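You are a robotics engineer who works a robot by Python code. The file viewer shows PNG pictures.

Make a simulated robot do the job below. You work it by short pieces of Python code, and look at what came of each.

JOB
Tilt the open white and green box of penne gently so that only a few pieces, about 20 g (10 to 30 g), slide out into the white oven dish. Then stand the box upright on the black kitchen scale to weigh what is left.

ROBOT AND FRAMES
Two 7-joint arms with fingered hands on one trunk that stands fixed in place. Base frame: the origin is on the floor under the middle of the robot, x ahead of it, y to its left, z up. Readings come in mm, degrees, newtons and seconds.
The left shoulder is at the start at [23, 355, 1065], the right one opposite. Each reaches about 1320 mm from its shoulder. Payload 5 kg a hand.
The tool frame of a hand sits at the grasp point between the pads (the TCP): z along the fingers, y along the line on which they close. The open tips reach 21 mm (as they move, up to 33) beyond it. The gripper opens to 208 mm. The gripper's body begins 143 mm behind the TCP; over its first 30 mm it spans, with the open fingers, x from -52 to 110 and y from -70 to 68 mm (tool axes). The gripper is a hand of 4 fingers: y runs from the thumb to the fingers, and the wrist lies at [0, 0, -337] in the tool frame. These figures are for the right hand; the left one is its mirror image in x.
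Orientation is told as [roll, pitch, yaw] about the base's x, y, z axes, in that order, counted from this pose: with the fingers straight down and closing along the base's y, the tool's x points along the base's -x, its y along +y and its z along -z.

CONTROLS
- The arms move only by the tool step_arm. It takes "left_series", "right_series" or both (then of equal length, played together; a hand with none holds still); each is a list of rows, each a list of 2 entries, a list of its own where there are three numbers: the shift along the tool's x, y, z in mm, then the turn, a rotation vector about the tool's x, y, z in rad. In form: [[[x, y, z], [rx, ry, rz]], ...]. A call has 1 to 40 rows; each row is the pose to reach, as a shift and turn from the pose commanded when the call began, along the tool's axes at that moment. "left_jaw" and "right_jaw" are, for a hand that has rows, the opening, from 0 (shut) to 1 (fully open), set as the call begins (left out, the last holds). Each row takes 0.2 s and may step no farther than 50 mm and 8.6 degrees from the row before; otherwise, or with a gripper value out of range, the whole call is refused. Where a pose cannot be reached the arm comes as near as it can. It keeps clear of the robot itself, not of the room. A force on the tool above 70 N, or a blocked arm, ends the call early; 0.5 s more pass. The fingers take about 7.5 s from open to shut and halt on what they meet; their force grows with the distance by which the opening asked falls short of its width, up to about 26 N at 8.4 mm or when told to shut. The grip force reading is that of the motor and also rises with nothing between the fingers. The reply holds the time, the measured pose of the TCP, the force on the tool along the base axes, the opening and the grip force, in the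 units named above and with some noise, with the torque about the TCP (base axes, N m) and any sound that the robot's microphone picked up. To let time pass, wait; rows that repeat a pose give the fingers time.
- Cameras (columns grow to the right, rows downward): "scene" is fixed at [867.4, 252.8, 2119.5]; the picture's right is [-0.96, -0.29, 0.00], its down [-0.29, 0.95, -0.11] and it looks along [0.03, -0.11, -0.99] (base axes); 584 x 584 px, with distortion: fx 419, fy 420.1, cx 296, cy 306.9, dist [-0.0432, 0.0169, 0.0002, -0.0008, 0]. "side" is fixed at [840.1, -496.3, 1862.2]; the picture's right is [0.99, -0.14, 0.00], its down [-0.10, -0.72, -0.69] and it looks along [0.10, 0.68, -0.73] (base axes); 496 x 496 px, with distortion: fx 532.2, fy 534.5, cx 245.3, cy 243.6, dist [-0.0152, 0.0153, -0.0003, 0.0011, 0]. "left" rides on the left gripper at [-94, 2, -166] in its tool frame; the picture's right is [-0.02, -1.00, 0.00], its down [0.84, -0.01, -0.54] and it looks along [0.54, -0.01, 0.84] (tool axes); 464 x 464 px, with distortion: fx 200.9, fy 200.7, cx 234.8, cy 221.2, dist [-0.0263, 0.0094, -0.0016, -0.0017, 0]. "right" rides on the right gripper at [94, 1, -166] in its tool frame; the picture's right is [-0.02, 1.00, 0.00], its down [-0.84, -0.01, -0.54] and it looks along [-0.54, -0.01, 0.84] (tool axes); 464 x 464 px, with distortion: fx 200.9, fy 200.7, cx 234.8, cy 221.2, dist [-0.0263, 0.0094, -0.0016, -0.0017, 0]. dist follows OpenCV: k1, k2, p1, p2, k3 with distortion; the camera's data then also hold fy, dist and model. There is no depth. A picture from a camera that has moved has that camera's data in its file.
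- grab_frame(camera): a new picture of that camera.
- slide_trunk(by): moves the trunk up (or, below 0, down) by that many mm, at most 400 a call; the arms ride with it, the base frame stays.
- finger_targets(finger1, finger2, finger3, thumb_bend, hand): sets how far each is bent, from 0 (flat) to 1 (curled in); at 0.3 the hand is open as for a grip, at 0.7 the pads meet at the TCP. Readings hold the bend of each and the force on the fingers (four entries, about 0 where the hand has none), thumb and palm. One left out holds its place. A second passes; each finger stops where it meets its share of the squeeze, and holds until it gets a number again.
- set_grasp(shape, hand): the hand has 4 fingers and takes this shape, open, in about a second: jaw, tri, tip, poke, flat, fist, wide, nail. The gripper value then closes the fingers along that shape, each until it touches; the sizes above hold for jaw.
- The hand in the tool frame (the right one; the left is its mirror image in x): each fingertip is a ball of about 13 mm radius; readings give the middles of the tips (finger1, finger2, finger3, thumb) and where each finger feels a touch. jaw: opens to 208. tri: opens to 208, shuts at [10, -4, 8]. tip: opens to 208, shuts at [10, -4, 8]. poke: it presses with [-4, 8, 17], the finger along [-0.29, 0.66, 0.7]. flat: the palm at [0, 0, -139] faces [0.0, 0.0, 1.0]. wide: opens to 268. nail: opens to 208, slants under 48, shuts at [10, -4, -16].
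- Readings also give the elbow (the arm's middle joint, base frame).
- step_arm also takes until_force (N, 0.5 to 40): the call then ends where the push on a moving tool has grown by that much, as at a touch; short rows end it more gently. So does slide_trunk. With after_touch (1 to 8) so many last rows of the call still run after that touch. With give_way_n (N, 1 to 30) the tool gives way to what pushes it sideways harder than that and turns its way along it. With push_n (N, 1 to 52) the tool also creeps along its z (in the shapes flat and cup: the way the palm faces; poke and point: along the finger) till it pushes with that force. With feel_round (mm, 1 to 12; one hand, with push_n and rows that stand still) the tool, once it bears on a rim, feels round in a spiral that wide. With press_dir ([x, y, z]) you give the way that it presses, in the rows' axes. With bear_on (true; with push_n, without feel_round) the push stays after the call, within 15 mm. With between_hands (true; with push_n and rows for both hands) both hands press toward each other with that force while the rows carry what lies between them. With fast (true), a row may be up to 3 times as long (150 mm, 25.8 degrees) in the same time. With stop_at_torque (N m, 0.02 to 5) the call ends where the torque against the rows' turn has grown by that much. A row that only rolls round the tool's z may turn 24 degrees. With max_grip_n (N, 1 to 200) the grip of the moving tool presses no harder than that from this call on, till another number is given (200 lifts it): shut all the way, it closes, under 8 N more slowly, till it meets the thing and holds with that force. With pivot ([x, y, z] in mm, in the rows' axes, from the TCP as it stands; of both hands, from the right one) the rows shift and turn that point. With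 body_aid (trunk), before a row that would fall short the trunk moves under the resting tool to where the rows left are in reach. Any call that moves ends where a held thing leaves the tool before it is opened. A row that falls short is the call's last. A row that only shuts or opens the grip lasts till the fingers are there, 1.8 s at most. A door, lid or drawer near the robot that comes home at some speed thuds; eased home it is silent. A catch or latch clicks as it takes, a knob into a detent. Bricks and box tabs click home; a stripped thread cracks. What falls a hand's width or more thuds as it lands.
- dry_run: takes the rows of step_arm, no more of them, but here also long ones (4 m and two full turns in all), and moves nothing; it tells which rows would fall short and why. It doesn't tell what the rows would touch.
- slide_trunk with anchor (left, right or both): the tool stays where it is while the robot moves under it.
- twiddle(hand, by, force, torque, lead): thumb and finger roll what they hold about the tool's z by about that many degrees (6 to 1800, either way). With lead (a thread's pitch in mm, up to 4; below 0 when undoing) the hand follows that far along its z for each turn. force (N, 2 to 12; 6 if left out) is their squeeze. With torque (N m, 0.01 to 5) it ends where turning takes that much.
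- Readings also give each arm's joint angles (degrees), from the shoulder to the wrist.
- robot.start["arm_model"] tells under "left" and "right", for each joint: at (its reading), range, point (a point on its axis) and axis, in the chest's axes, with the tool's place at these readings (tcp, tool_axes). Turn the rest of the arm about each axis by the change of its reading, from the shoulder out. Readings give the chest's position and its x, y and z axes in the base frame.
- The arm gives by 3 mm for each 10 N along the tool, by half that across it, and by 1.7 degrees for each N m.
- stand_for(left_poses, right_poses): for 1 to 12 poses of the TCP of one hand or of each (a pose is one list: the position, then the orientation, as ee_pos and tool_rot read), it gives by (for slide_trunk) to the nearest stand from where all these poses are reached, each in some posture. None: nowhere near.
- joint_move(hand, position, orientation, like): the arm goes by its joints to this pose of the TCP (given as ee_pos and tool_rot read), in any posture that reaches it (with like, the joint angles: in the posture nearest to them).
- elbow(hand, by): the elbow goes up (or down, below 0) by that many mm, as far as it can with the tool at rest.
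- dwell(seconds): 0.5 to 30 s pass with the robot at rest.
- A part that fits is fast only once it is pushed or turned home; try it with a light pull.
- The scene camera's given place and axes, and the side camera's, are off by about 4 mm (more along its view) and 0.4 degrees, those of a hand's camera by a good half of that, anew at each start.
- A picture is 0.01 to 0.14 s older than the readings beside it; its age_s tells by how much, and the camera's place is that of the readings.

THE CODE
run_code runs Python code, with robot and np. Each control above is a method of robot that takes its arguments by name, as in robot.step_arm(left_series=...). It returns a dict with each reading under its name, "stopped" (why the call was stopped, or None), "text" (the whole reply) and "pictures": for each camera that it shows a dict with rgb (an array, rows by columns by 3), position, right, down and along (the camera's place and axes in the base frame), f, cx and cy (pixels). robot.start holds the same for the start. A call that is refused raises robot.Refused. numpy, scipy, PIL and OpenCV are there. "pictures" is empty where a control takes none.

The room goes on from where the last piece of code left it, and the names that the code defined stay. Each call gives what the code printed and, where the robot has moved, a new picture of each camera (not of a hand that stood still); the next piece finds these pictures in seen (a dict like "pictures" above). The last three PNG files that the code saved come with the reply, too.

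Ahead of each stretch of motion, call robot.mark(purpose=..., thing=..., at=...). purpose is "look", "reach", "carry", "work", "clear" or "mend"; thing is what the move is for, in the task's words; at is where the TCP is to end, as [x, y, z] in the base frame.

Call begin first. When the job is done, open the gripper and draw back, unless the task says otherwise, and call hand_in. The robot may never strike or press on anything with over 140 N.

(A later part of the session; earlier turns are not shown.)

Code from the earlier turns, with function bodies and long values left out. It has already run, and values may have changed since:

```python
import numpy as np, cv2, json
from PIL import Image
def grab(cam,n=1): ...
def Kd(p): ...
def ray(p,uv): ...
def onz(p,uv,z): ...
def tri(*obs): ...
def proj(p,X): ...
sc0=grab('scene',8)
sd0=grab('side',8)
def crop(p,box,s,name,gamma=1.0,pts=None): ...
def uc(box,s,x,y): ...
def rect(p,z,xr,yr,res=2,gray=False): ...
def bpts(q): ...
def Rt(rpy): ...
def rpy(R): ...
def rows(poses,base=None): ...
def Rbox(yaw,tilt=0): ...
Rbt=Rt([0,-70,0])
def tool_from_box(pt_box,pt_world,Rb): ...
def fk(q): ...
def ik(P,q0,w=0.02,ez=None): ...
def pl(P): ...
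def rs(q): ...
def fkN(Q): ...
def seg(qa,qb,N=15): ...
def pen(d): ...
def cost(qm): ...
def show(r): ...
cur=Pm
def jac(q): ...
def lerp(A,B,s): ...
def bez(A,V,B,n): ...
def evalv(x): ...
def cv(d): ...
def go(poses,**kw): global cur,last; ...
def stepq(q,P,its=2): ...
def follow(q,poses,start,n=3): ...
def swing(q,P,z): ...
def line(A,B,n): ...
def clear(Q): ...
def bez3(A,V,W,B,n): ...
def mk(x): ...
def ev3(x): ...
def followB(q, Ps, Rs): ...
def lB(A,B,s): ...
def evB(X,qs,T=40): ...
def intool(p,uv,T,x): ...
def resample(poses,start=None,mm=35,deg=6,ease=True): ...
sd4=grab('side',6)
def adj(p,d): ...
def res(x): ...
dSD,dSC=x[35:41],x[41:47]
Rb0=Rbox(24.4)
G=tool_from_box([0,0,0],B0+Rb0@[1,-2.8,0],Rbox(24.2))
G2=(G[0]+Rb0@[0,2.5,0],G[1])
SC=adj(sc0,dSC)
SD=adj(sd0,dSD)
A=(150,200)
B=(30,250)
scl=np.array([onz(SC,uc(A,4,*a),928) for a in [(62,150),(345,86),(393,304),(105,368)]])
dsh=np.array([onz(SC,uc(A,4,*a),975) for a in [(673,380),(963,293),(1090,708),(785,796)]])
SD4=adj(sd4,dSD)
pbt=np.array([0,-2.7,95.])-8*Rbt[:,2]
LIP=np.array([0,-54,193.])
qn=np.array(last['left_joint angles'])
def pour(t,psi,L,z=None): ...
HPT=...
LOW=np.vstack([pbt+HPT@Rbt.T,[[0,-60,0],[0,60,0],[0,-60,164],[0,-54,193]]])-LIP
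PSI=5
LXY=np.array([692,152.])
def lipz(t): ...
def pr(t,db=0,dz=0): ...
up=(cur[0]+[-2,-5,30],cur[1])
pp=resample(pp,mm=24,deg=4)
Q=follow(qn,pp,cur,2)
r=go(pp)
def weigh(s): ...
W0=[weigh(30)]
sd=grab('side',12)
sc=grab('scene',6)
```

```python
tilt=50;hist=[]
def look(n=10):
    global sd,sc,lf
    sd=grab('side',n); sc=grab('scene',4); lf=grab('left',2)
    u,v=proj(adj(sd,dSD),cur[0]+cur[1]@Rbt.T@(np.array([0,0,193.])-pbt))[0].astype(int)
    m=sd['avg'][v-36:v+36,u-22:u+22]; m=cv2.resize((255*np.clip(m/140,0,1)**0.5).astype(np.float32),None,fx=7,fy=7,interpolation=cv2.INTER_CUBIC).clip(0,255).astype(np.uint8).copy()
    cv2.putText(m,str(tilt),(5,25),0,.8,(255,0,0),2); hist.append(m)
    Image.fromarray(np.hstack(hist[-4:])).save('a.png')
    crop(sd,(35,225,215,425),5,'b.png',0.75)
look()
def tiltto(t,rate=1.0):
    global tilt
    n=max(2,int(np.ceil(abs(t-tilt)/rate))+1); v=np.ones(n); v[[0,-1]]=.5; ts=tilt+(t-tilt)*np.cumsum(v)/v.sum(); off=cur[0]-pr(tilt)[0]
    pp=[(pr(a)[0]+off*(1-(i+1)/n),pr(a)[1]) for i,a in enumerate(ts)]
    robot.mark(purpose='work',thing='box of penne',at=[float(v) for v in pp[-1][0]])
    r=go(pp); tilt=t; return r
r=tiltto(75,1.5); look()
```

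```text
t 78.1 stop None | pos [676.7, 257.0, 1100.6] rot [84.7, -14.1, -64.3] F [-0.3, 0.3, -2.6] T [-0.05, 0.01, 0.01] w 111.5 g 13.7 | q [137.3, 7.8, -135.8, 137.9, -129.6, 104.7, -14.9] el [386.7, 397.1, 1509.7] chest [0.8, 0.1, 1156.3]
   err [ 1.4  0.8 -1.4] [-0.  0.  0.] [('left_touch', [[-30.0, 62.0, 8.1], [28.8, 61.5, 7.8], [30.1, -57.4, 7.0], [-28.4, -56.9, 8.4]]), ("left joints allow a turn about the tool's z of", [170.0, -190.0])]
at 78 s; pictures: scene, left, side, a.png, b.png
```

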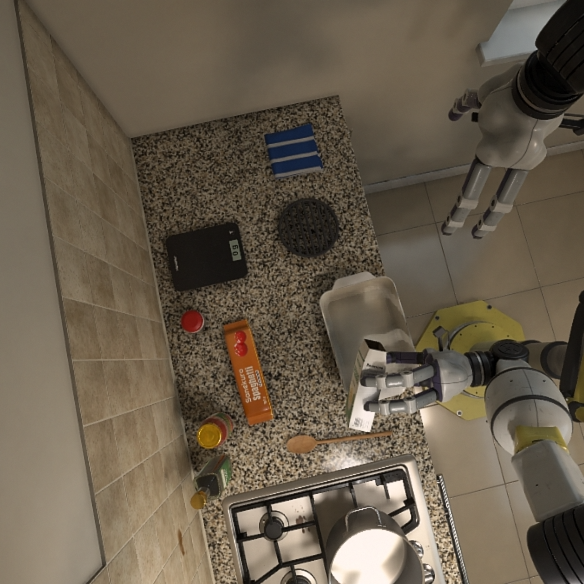

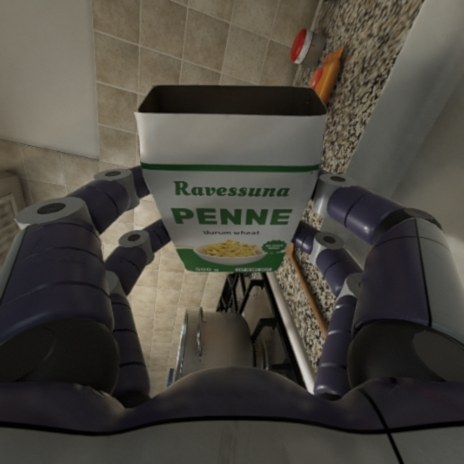

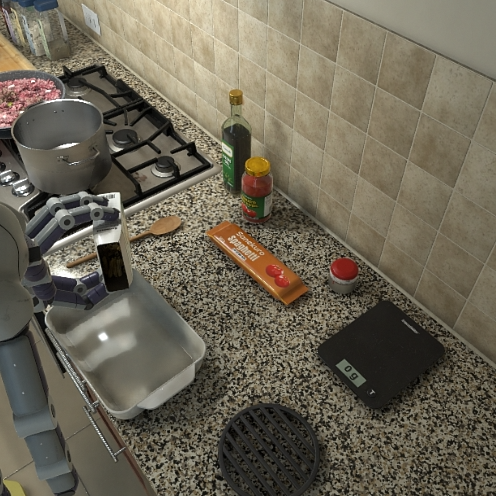

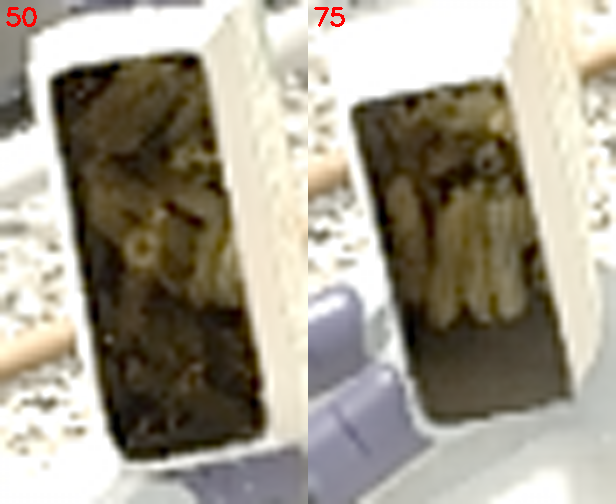

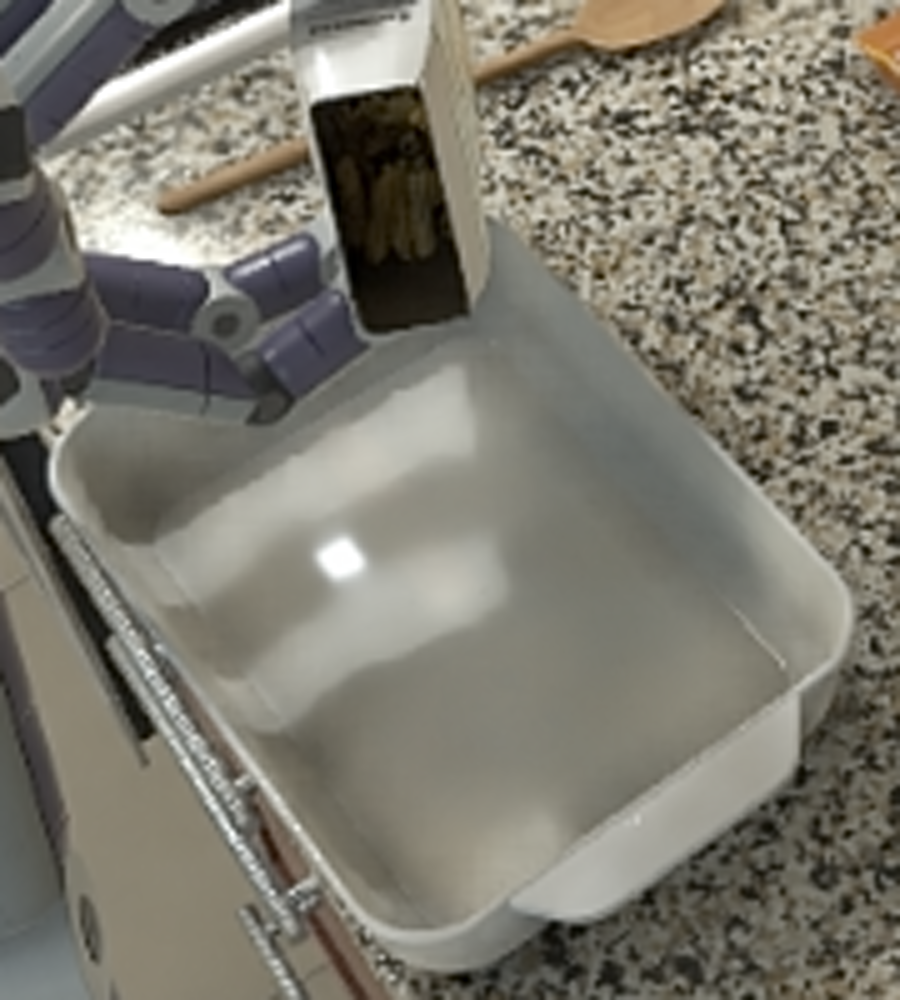

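```python
r=tiltto(85,0.7); look()
```

```text
t 81.5 stop None | pos [675.4, 249.5, 1103.0] rot [88.1, -4.8, -65.0] F [-0.2, 0.4, -1.9] T [-0.04, 0.02, 0.01] w 111.5 g 13.8 | q [137.5, 3.4, -137.9, 137.0, -129.0, 106.0, -20.4] el [387.6, 363.8, 1511.1] chest [0.7, 0.1, 1156.3]
   err [-0.5 -0.8  0.2] [-0.2  0.1 -0.1] [('left_touch', [[-29.7, 62.6, 8.2], [29.0, 62.0, 8.2], [29.6, -56.9, 7.8], [-29.5, -57.3, 7.1]]), ("left joints allow a turn about the tool's z of", [160.0, -200.0])]
at 82 s; pictures: scene, left, side, a.png, b.png
```

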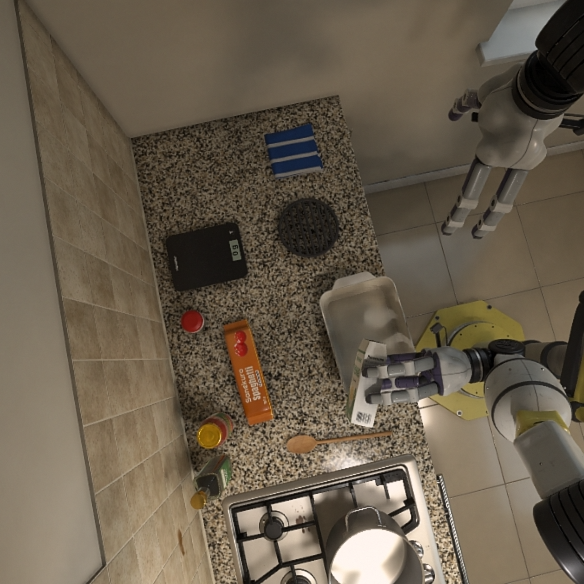

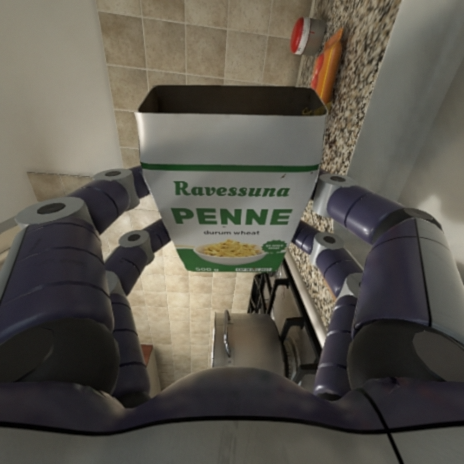

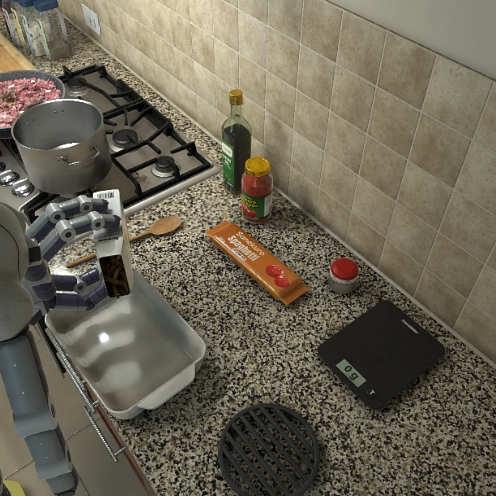

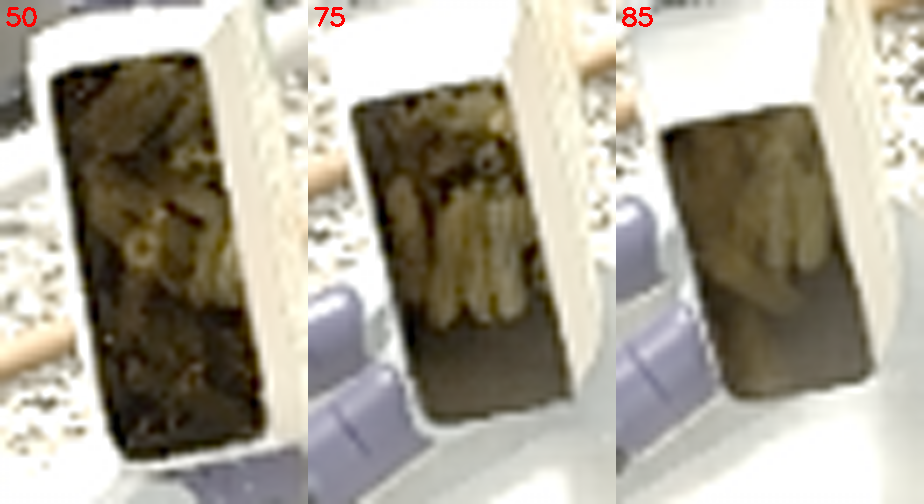

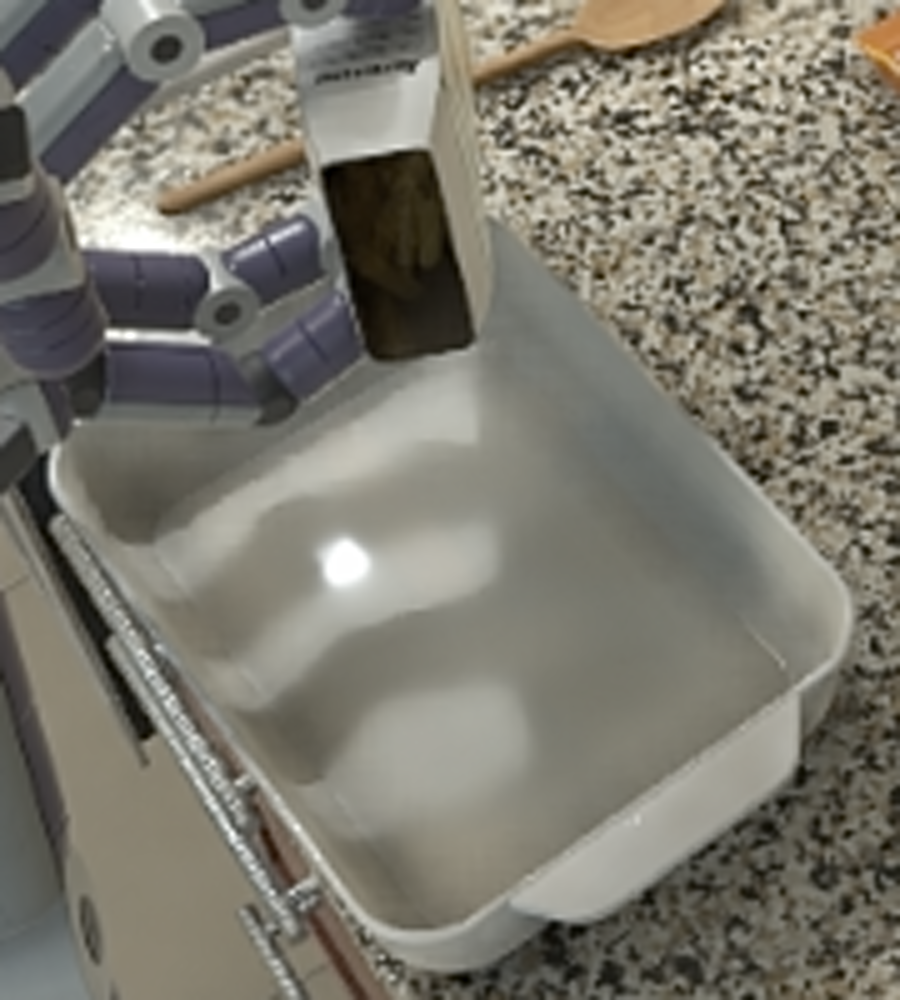

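```python
W0.append(weigh(30))
def yellow(p,d):
    c=adj(p,d); m=np.zeros(p['rgb'].shape[:2],np.uint8); ctr=dsh.mean(0)
    cv2.fillConvexPoly(m,proj(c,ctr+(dsh-ctr)*0.9+[0,0,4]).round().astype(np.int32),1)
    h=cv2.cvtColor(p['rgb'],cv2.COLOR_RGB2HSV); return int(((h[...,0]>12)&(h[...,0]<32)&(h[...,1]>95)&(h[...,2]>85)&(m>0)).sum())
y0=yellow(sd,dSD); print(y0)
for t in (88,91):
    r=tiltto(t,0.5); look(); y=yellow(sd,dSD); print(t,y)
    if y>y0+25: break
```

```text
t 112.3 dwell 30 [-0.05, 0.03, -2.14] right [-0.01, 0.07, -0.03] [-0.06, 0.0, -0.04]
0
t 114.1 stop None | pos [676.4, 247.0, 1103.6] rot [89.5, -1.7, -65.0] F [-0.2, -0.8, -2.0] T [-0.07, 0.01, 0.02] w 111.5 g 14.4 | q [137.3, 1.6, -138.8, 136.6, -128.9, 106.8, -21.9] el [387.3, 344.3, 1513.9] chest [0.9, 0.1, 1156.3]
   err [ 0.3 -1.   1.2] [ 0.2 -0.1 -0. ] [('left_touch', [[-29.7, 61.7, 7.8], [29.3, 62.0, 8.6], [29.5, -57.2, 8.1], [-29.5, -56.8, 7.7]]), ("left joints allow a turn about the tool's z of", [160.0, -200.0])]
88 0
t 115.5 stop None | pos [676.2, 245.8, 1103.2] rot [90.3, 0.9, -65.1] F [1.4, 0.2, -2.9] T [-0.09, -0.01, -0.02] w 111.5 g 13.8 | q [137.5, 0.6, -139.3, 136.4, -128.7, 106.8, -23.8] el [385.9, 337.4, 1512.1] chest [0.6, 0.2, 1156.3]
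   err [-0.1  0.5  0. ] [-0.1  0.  -0.1] [('left_touch', [[-29.4, 62.4, 8.2], [28.6, 62.7, 7.6], [30.5, -57.0, 7.9], [-29.6, -56.5, 7.6]]), ("left joints allow a turn about the tool's z of", [150.0, -200.0])]
91 0
at 116 s; pictures: scene, left, side, a.png, b.png
```

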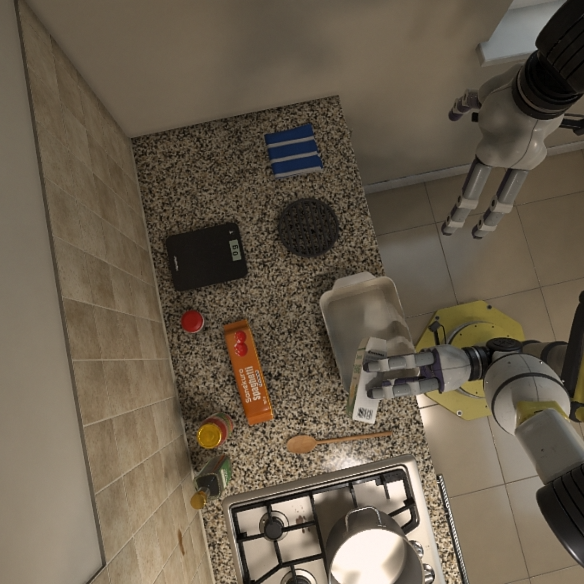

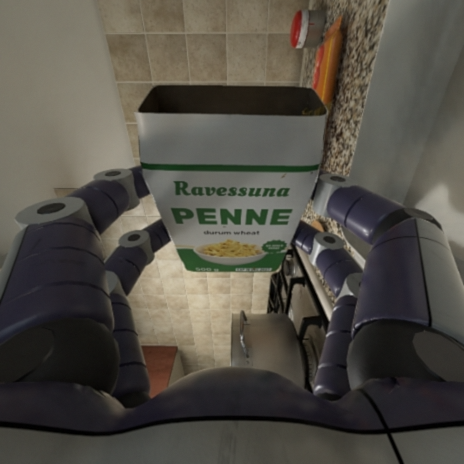

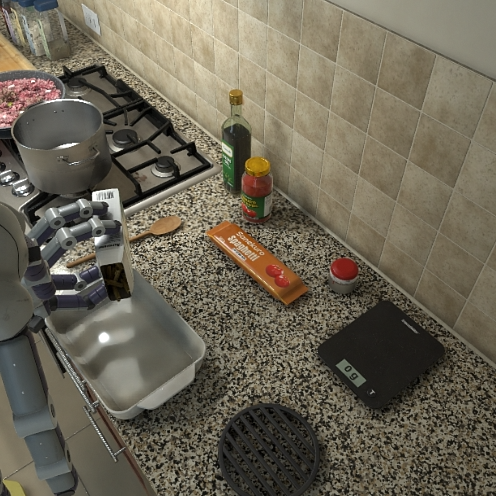

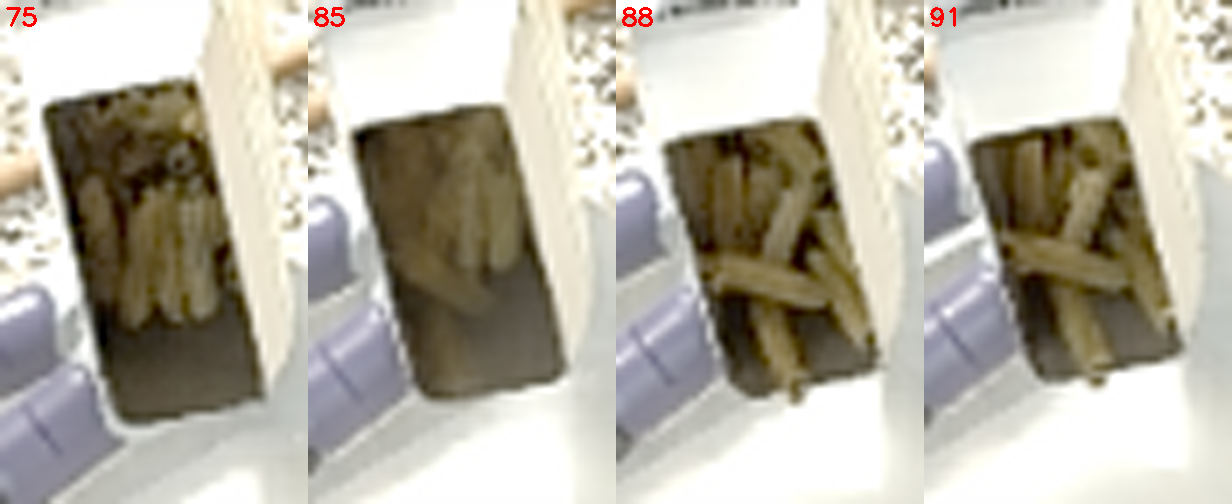

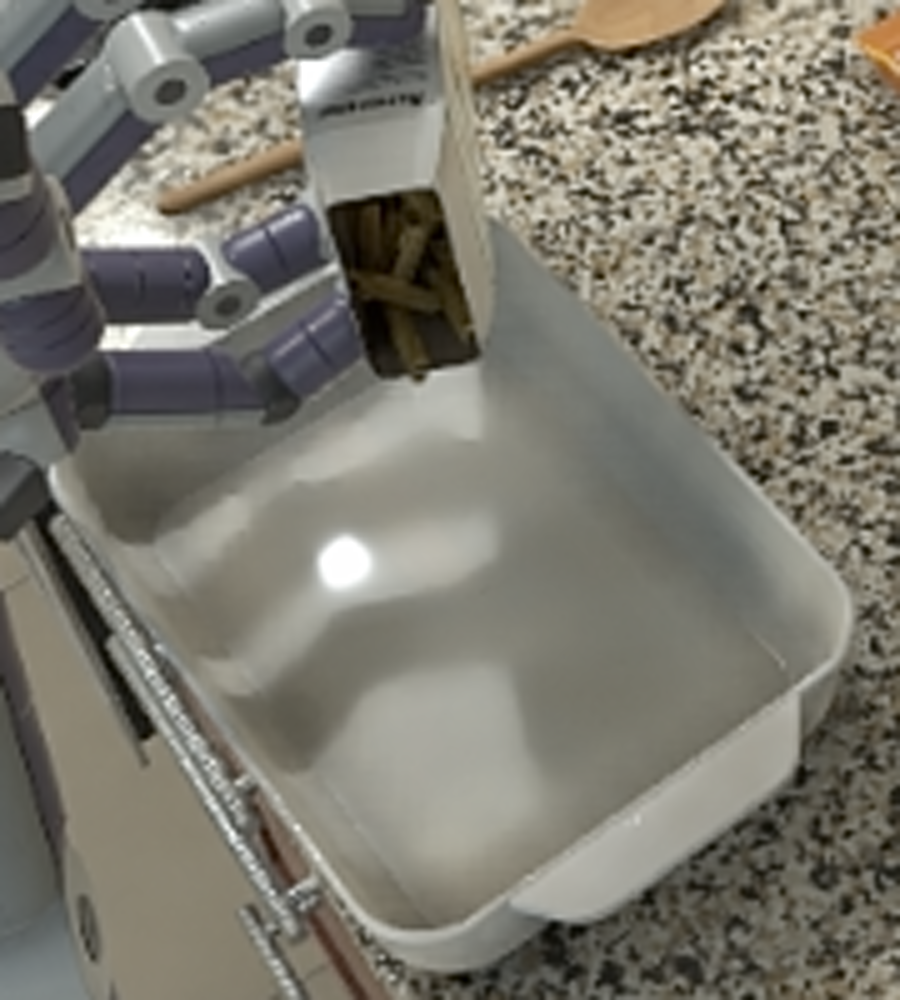

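```python
def jig(t,A,n):
    global tilt
    N=2*n+1; ts=np.linspace(tilt,t,N+1)[1:]; ds=[A*(-1)**i for i in range(2*n)]+[0]
    pp=[pr(a,d) for a,d in zip(ts,ds)]
    robot.mark(purpose='work',thing='box of penne',at=[float(v) for v in pp[-1][0]])
    r=go(pp); tilt=t; look(); y=yellow(sd,dSD); print('tilt',t,'A',A,'yellow',y); return y
y=jig(93,4,3)
```

```text
t 117.3 stop None | pos [676.6, 241.9, 1104.8] rot [91.2, 2.8, -65.0] F [0.7, 0.2, -1.6] T [-0.06, 0.04, 0.12] w 111.5 g 13.8 | q [137.6, -0.5, -139.6, 136.2, -128.3, 107.3, -24.9] el [384.7, 326.6, 1509.7] chest [0.8, -0.3, 1156.3]
   err [ 0.1 -1.5 -0.6] [ 0.1 -0.2 -0. ] [('left_touch', [[-30.2, 61.8, 8.5], [28.8, 61.9, 8.1], [30.2, -57.0, 8.0], [-28.6, -57.0, 8.2]]), ("left joints allow a turn about the tool's z of", [60.0, -200.0])]
tilt 93 A 4 yellow 0
at 118 s; pictures: scene, side, a.png, b.png
```

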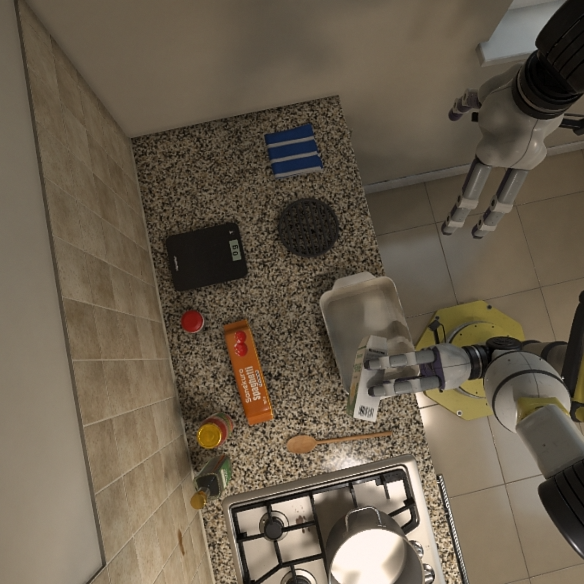

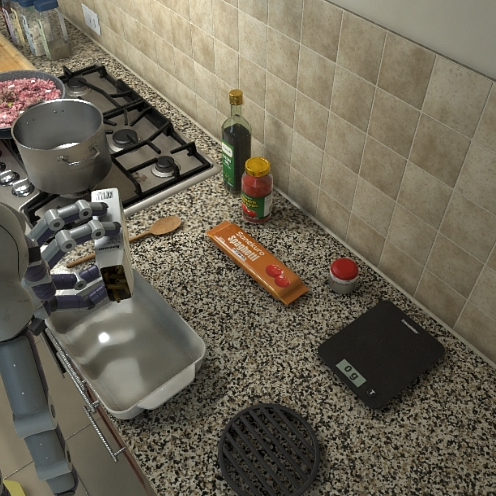

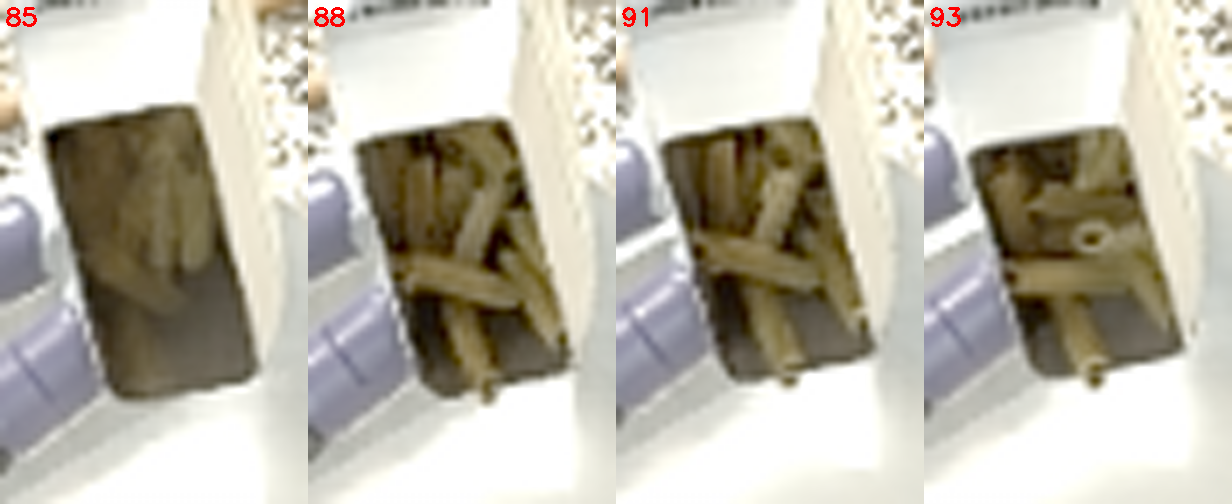

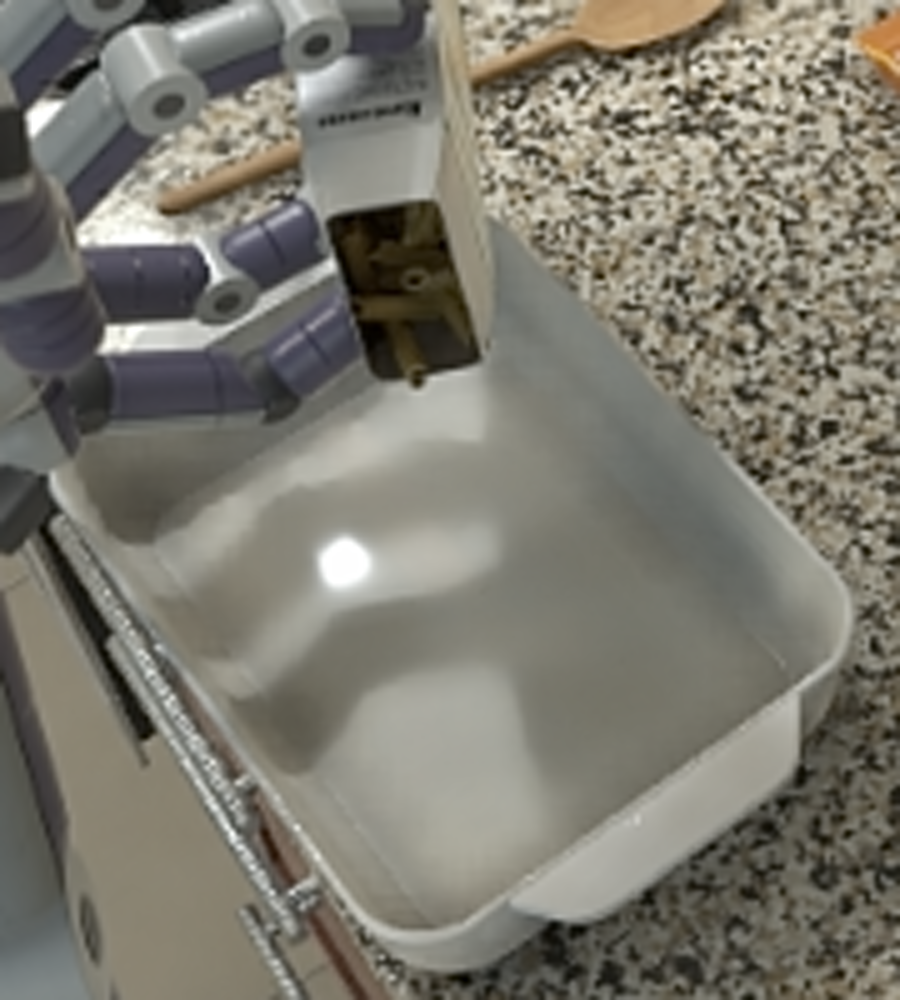

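```python
y=jig(95,7,3)
```

```text
t 119.7 stop None | pos [677.0, 240.9, 1106.9] rot [91.8, 4.6, -64.9] F [0.6, -0.2, -1.9] T [-0.05, 0.02, -0.03] w 111.5 g 13.9 | q [137.8, -1.2, -139.8, 135.9, -128.1, 107.4, -26.1] el [385.2, 321.6, 1513.7] chest [0.6, 0.4, 1156.3]
   err [ 0.4 -0.5 -0.6] [-0.1 -0.1  0. ] [('left_touch', [[-29.8, 61.9, 7.7], [29.8, 62.4, 8.2], [30.6, -56.9, 7.8], [-29.2, -56.4, 7.6]]), ("left joints allow a turn about the tool's z of", [50.0, -200.0])]
tilt 95 A 7 yellow 0
at 120 s; pictures: scene, side, a.png, b.png
```

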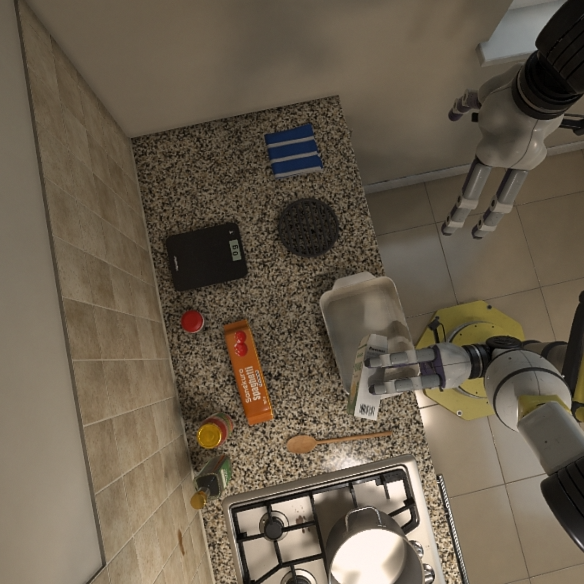

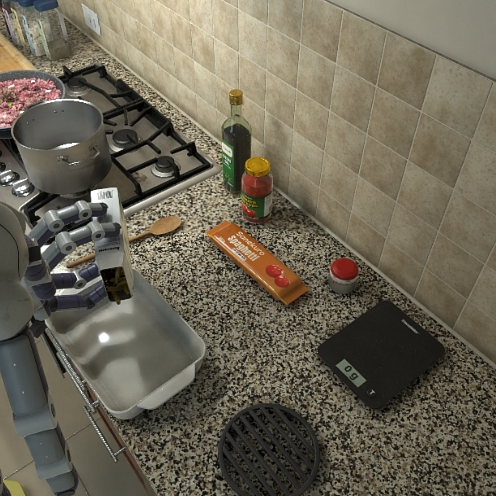

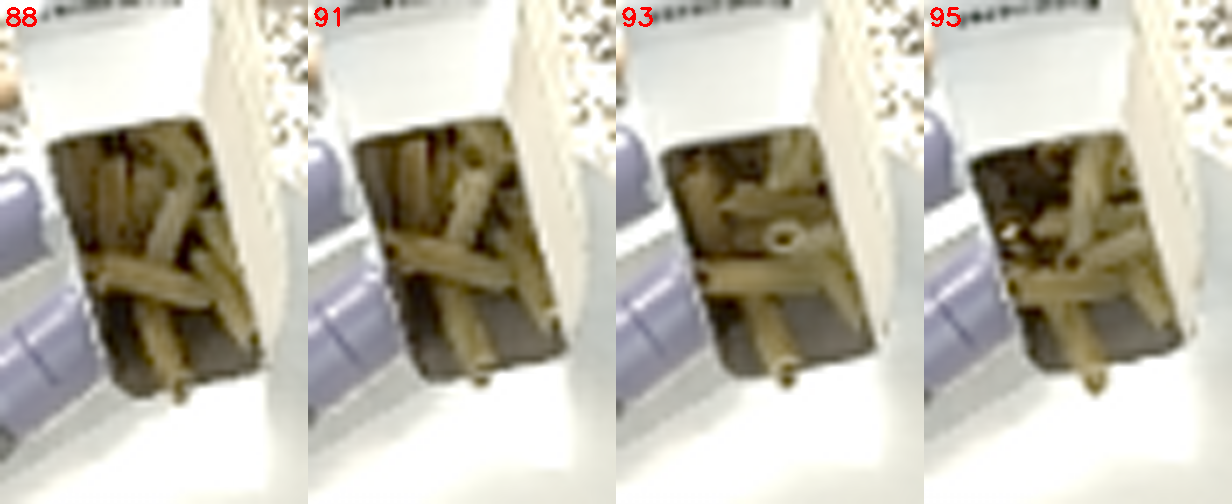

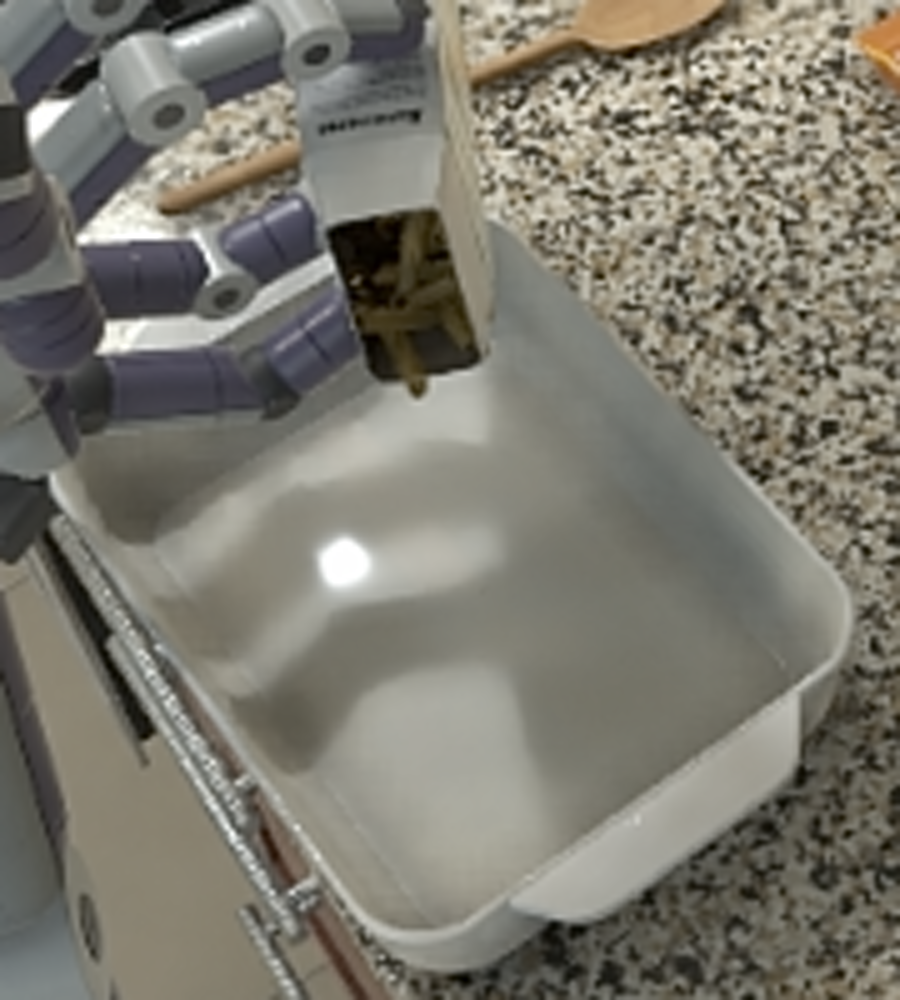

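```python
y=jig(96,11,3)
```

```text
t 121.6 stop None | pos [677.8, 240.1, 1108.0] rot [91.9, 5.4, -64.8] F [-0.1, 0.5, -2.2] T [-0.06, 0.01, -0.02] w 111.5 g 14.1 | q [138.0, -1.4, -139.9, 135.7, -127.8, 107.2, -27.1] el [382.3, 316.7, 1514.2] chest [0.8, 0.4, 1156.3]
   err [ 1.1 -0.3 -0.5] [-0.3  0.   0.1] [('left_touch', [[-29.2, 62.7, 8.1], [30.5, 61.7, 7.6], [29.7, -56.9, 8.0], [-28.7, -56.8, 7.6]]), ("left joints allow a turn about the tool's z of", [50.0, -200.0])]
tilt 96 A 11 yellow 0
at 122 s; pictures: scene, side, a.png, b.png
```

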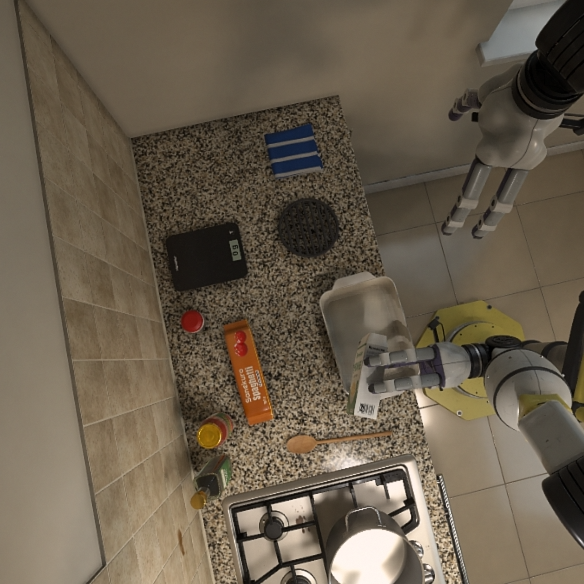

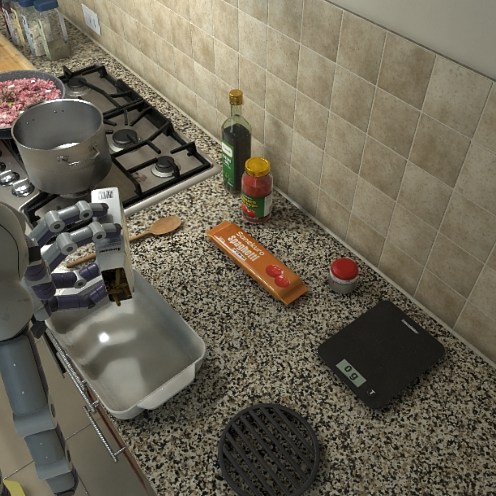

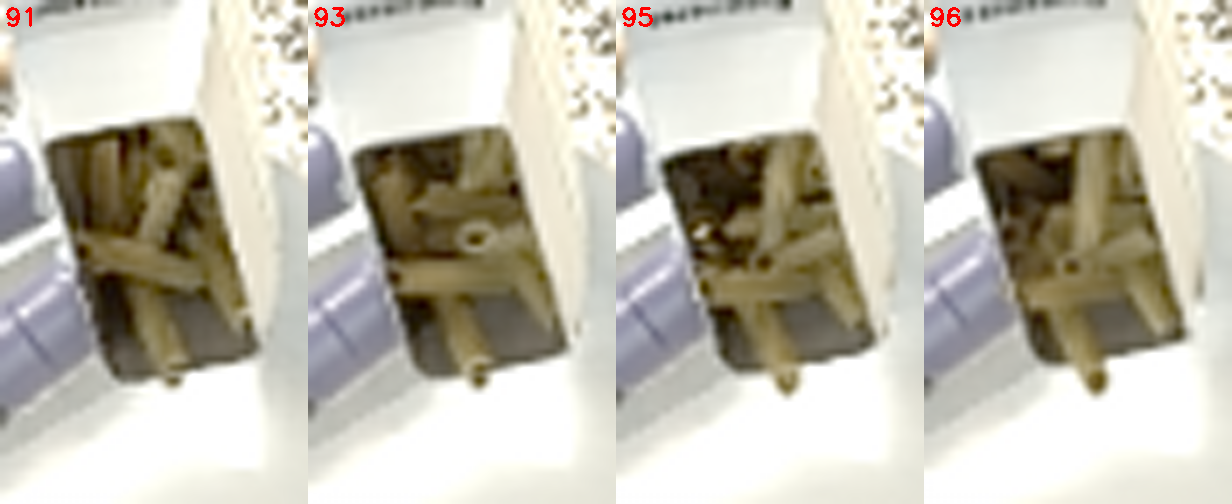

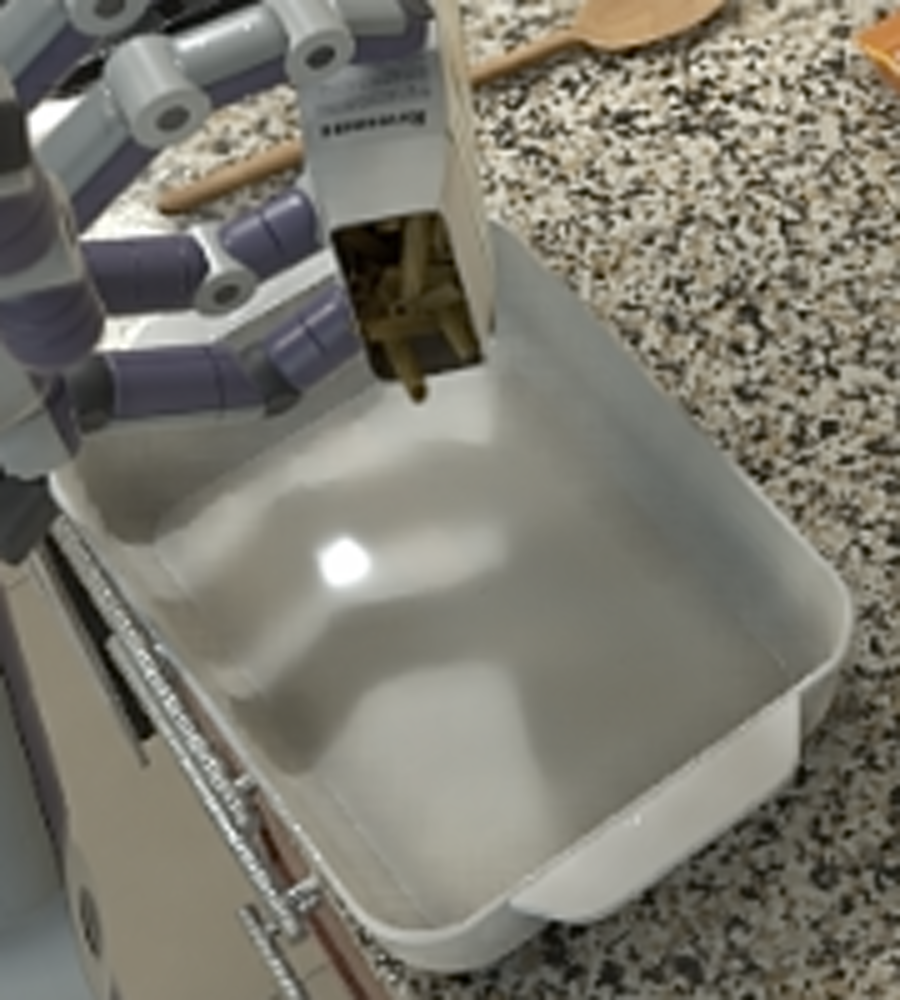

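```python
y=jig(98,14,3)
```

```text
t 124.5 stop None | pos [676.6, 238.2, 1109.5] rot [92.9, 7.6, -64.9] F [0.2, -0.3, -2.4] T [-0.04, -0.03, 0.0] w 111.5 g 14.1 | q [138.1, -2.5, -140.5, 135.7, -128.0, 107.6, -28.2] el [383.7, 308.8, 1513.2] chest [0.9, 0.1, 1156.3]
   err [-0.3 -0.  -0.9] [ 0.1 -0.1 -0.1] [('left_touch', [[-30.2, 61.7, 8.1], [28.6, 61.1, 8.0], [29.6, -56.6, 7.6], [-28.4, -57.1, 7.6]]), ("left joints allow a turn about the tool's z of", [50.0, -200.0])]
tilt 98 A 14 yellow 79
at 125 s; pictures: scene, side, a.png, b.png
```

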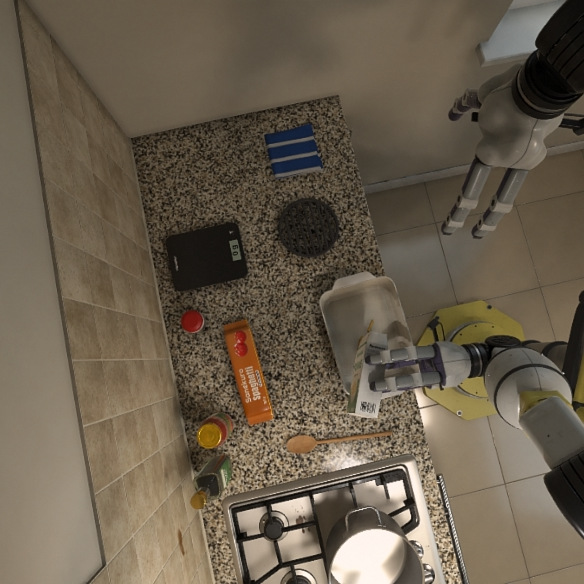

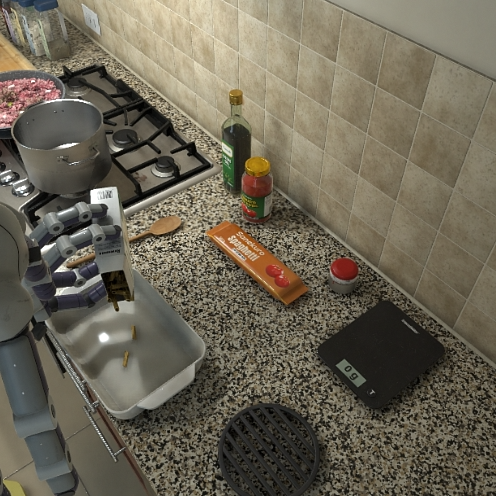

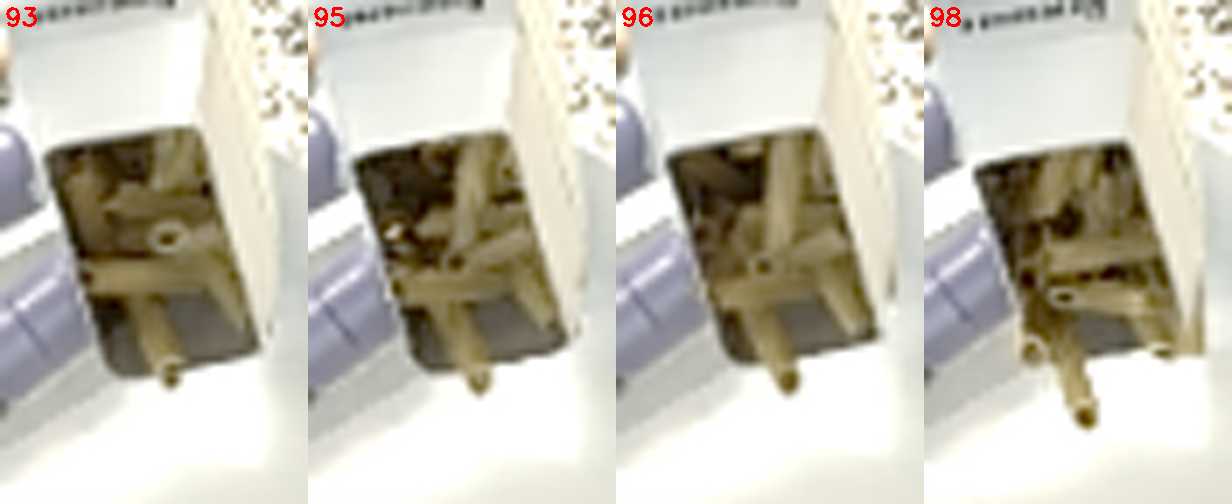

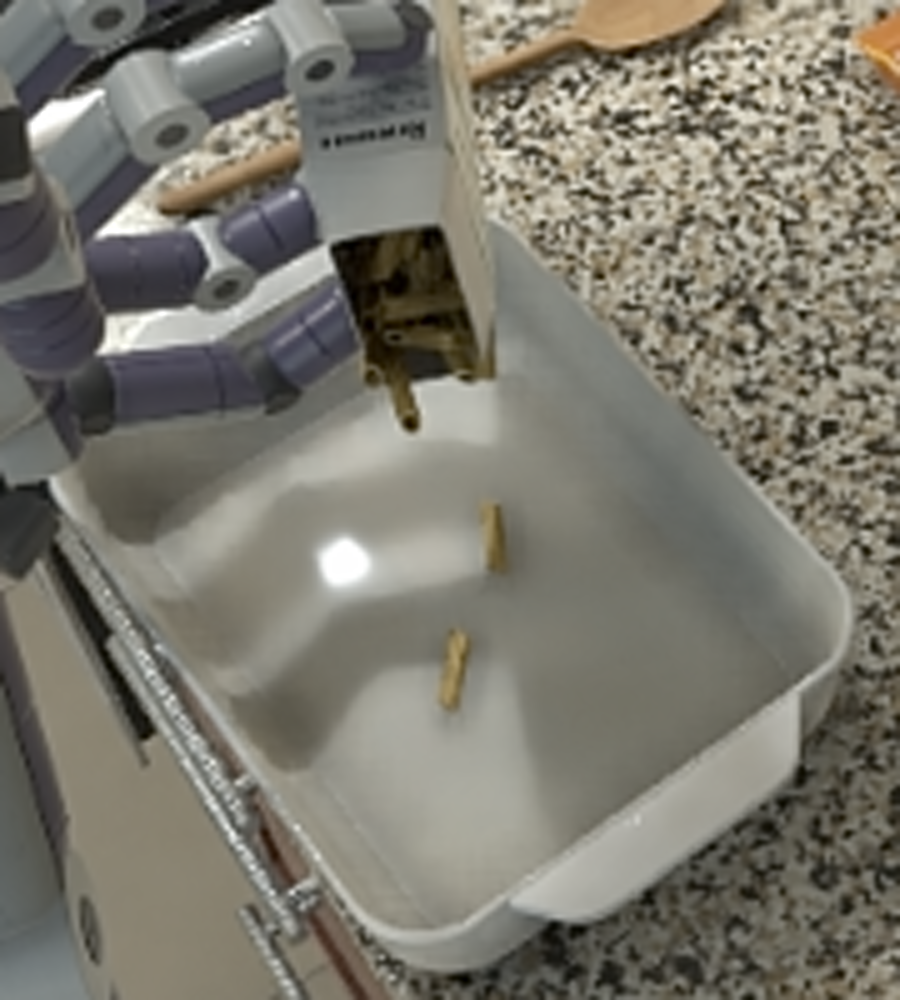

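```python
y=jig(98,14,2)
```

```text
t 126.4 stop None | pos [677.0, 238.5, 1109.8] rot [92.8, 7.4, -64.7] F [-0.5, -0.6, -2.1] T [-0.05, 0.0, 0.04] w 111.5 g 14.0 | q [138.1, -2.5, -140.5, 135.6, -127.8, 107.6, -28.2] el [383.7, 308.8, 1513.2] chest [0.8, 0.2, 1156.3]
   err [ 0.1  0.3 -0.6] [-0.1 -0.1  0.1] [('left_touch', [[-29.0, 62.3, 7.5], [29.5, 61.9, 8.1], [30.4, -57.2, 7.7], [-29.5, -57.4, 7.9]]), ("left joints allow a turn about the tool's z of", [50.0, -200.0])]
tilt 98 A 14 yellow 82
at 127 s; pictures: scene, side, a.png, b.png
```

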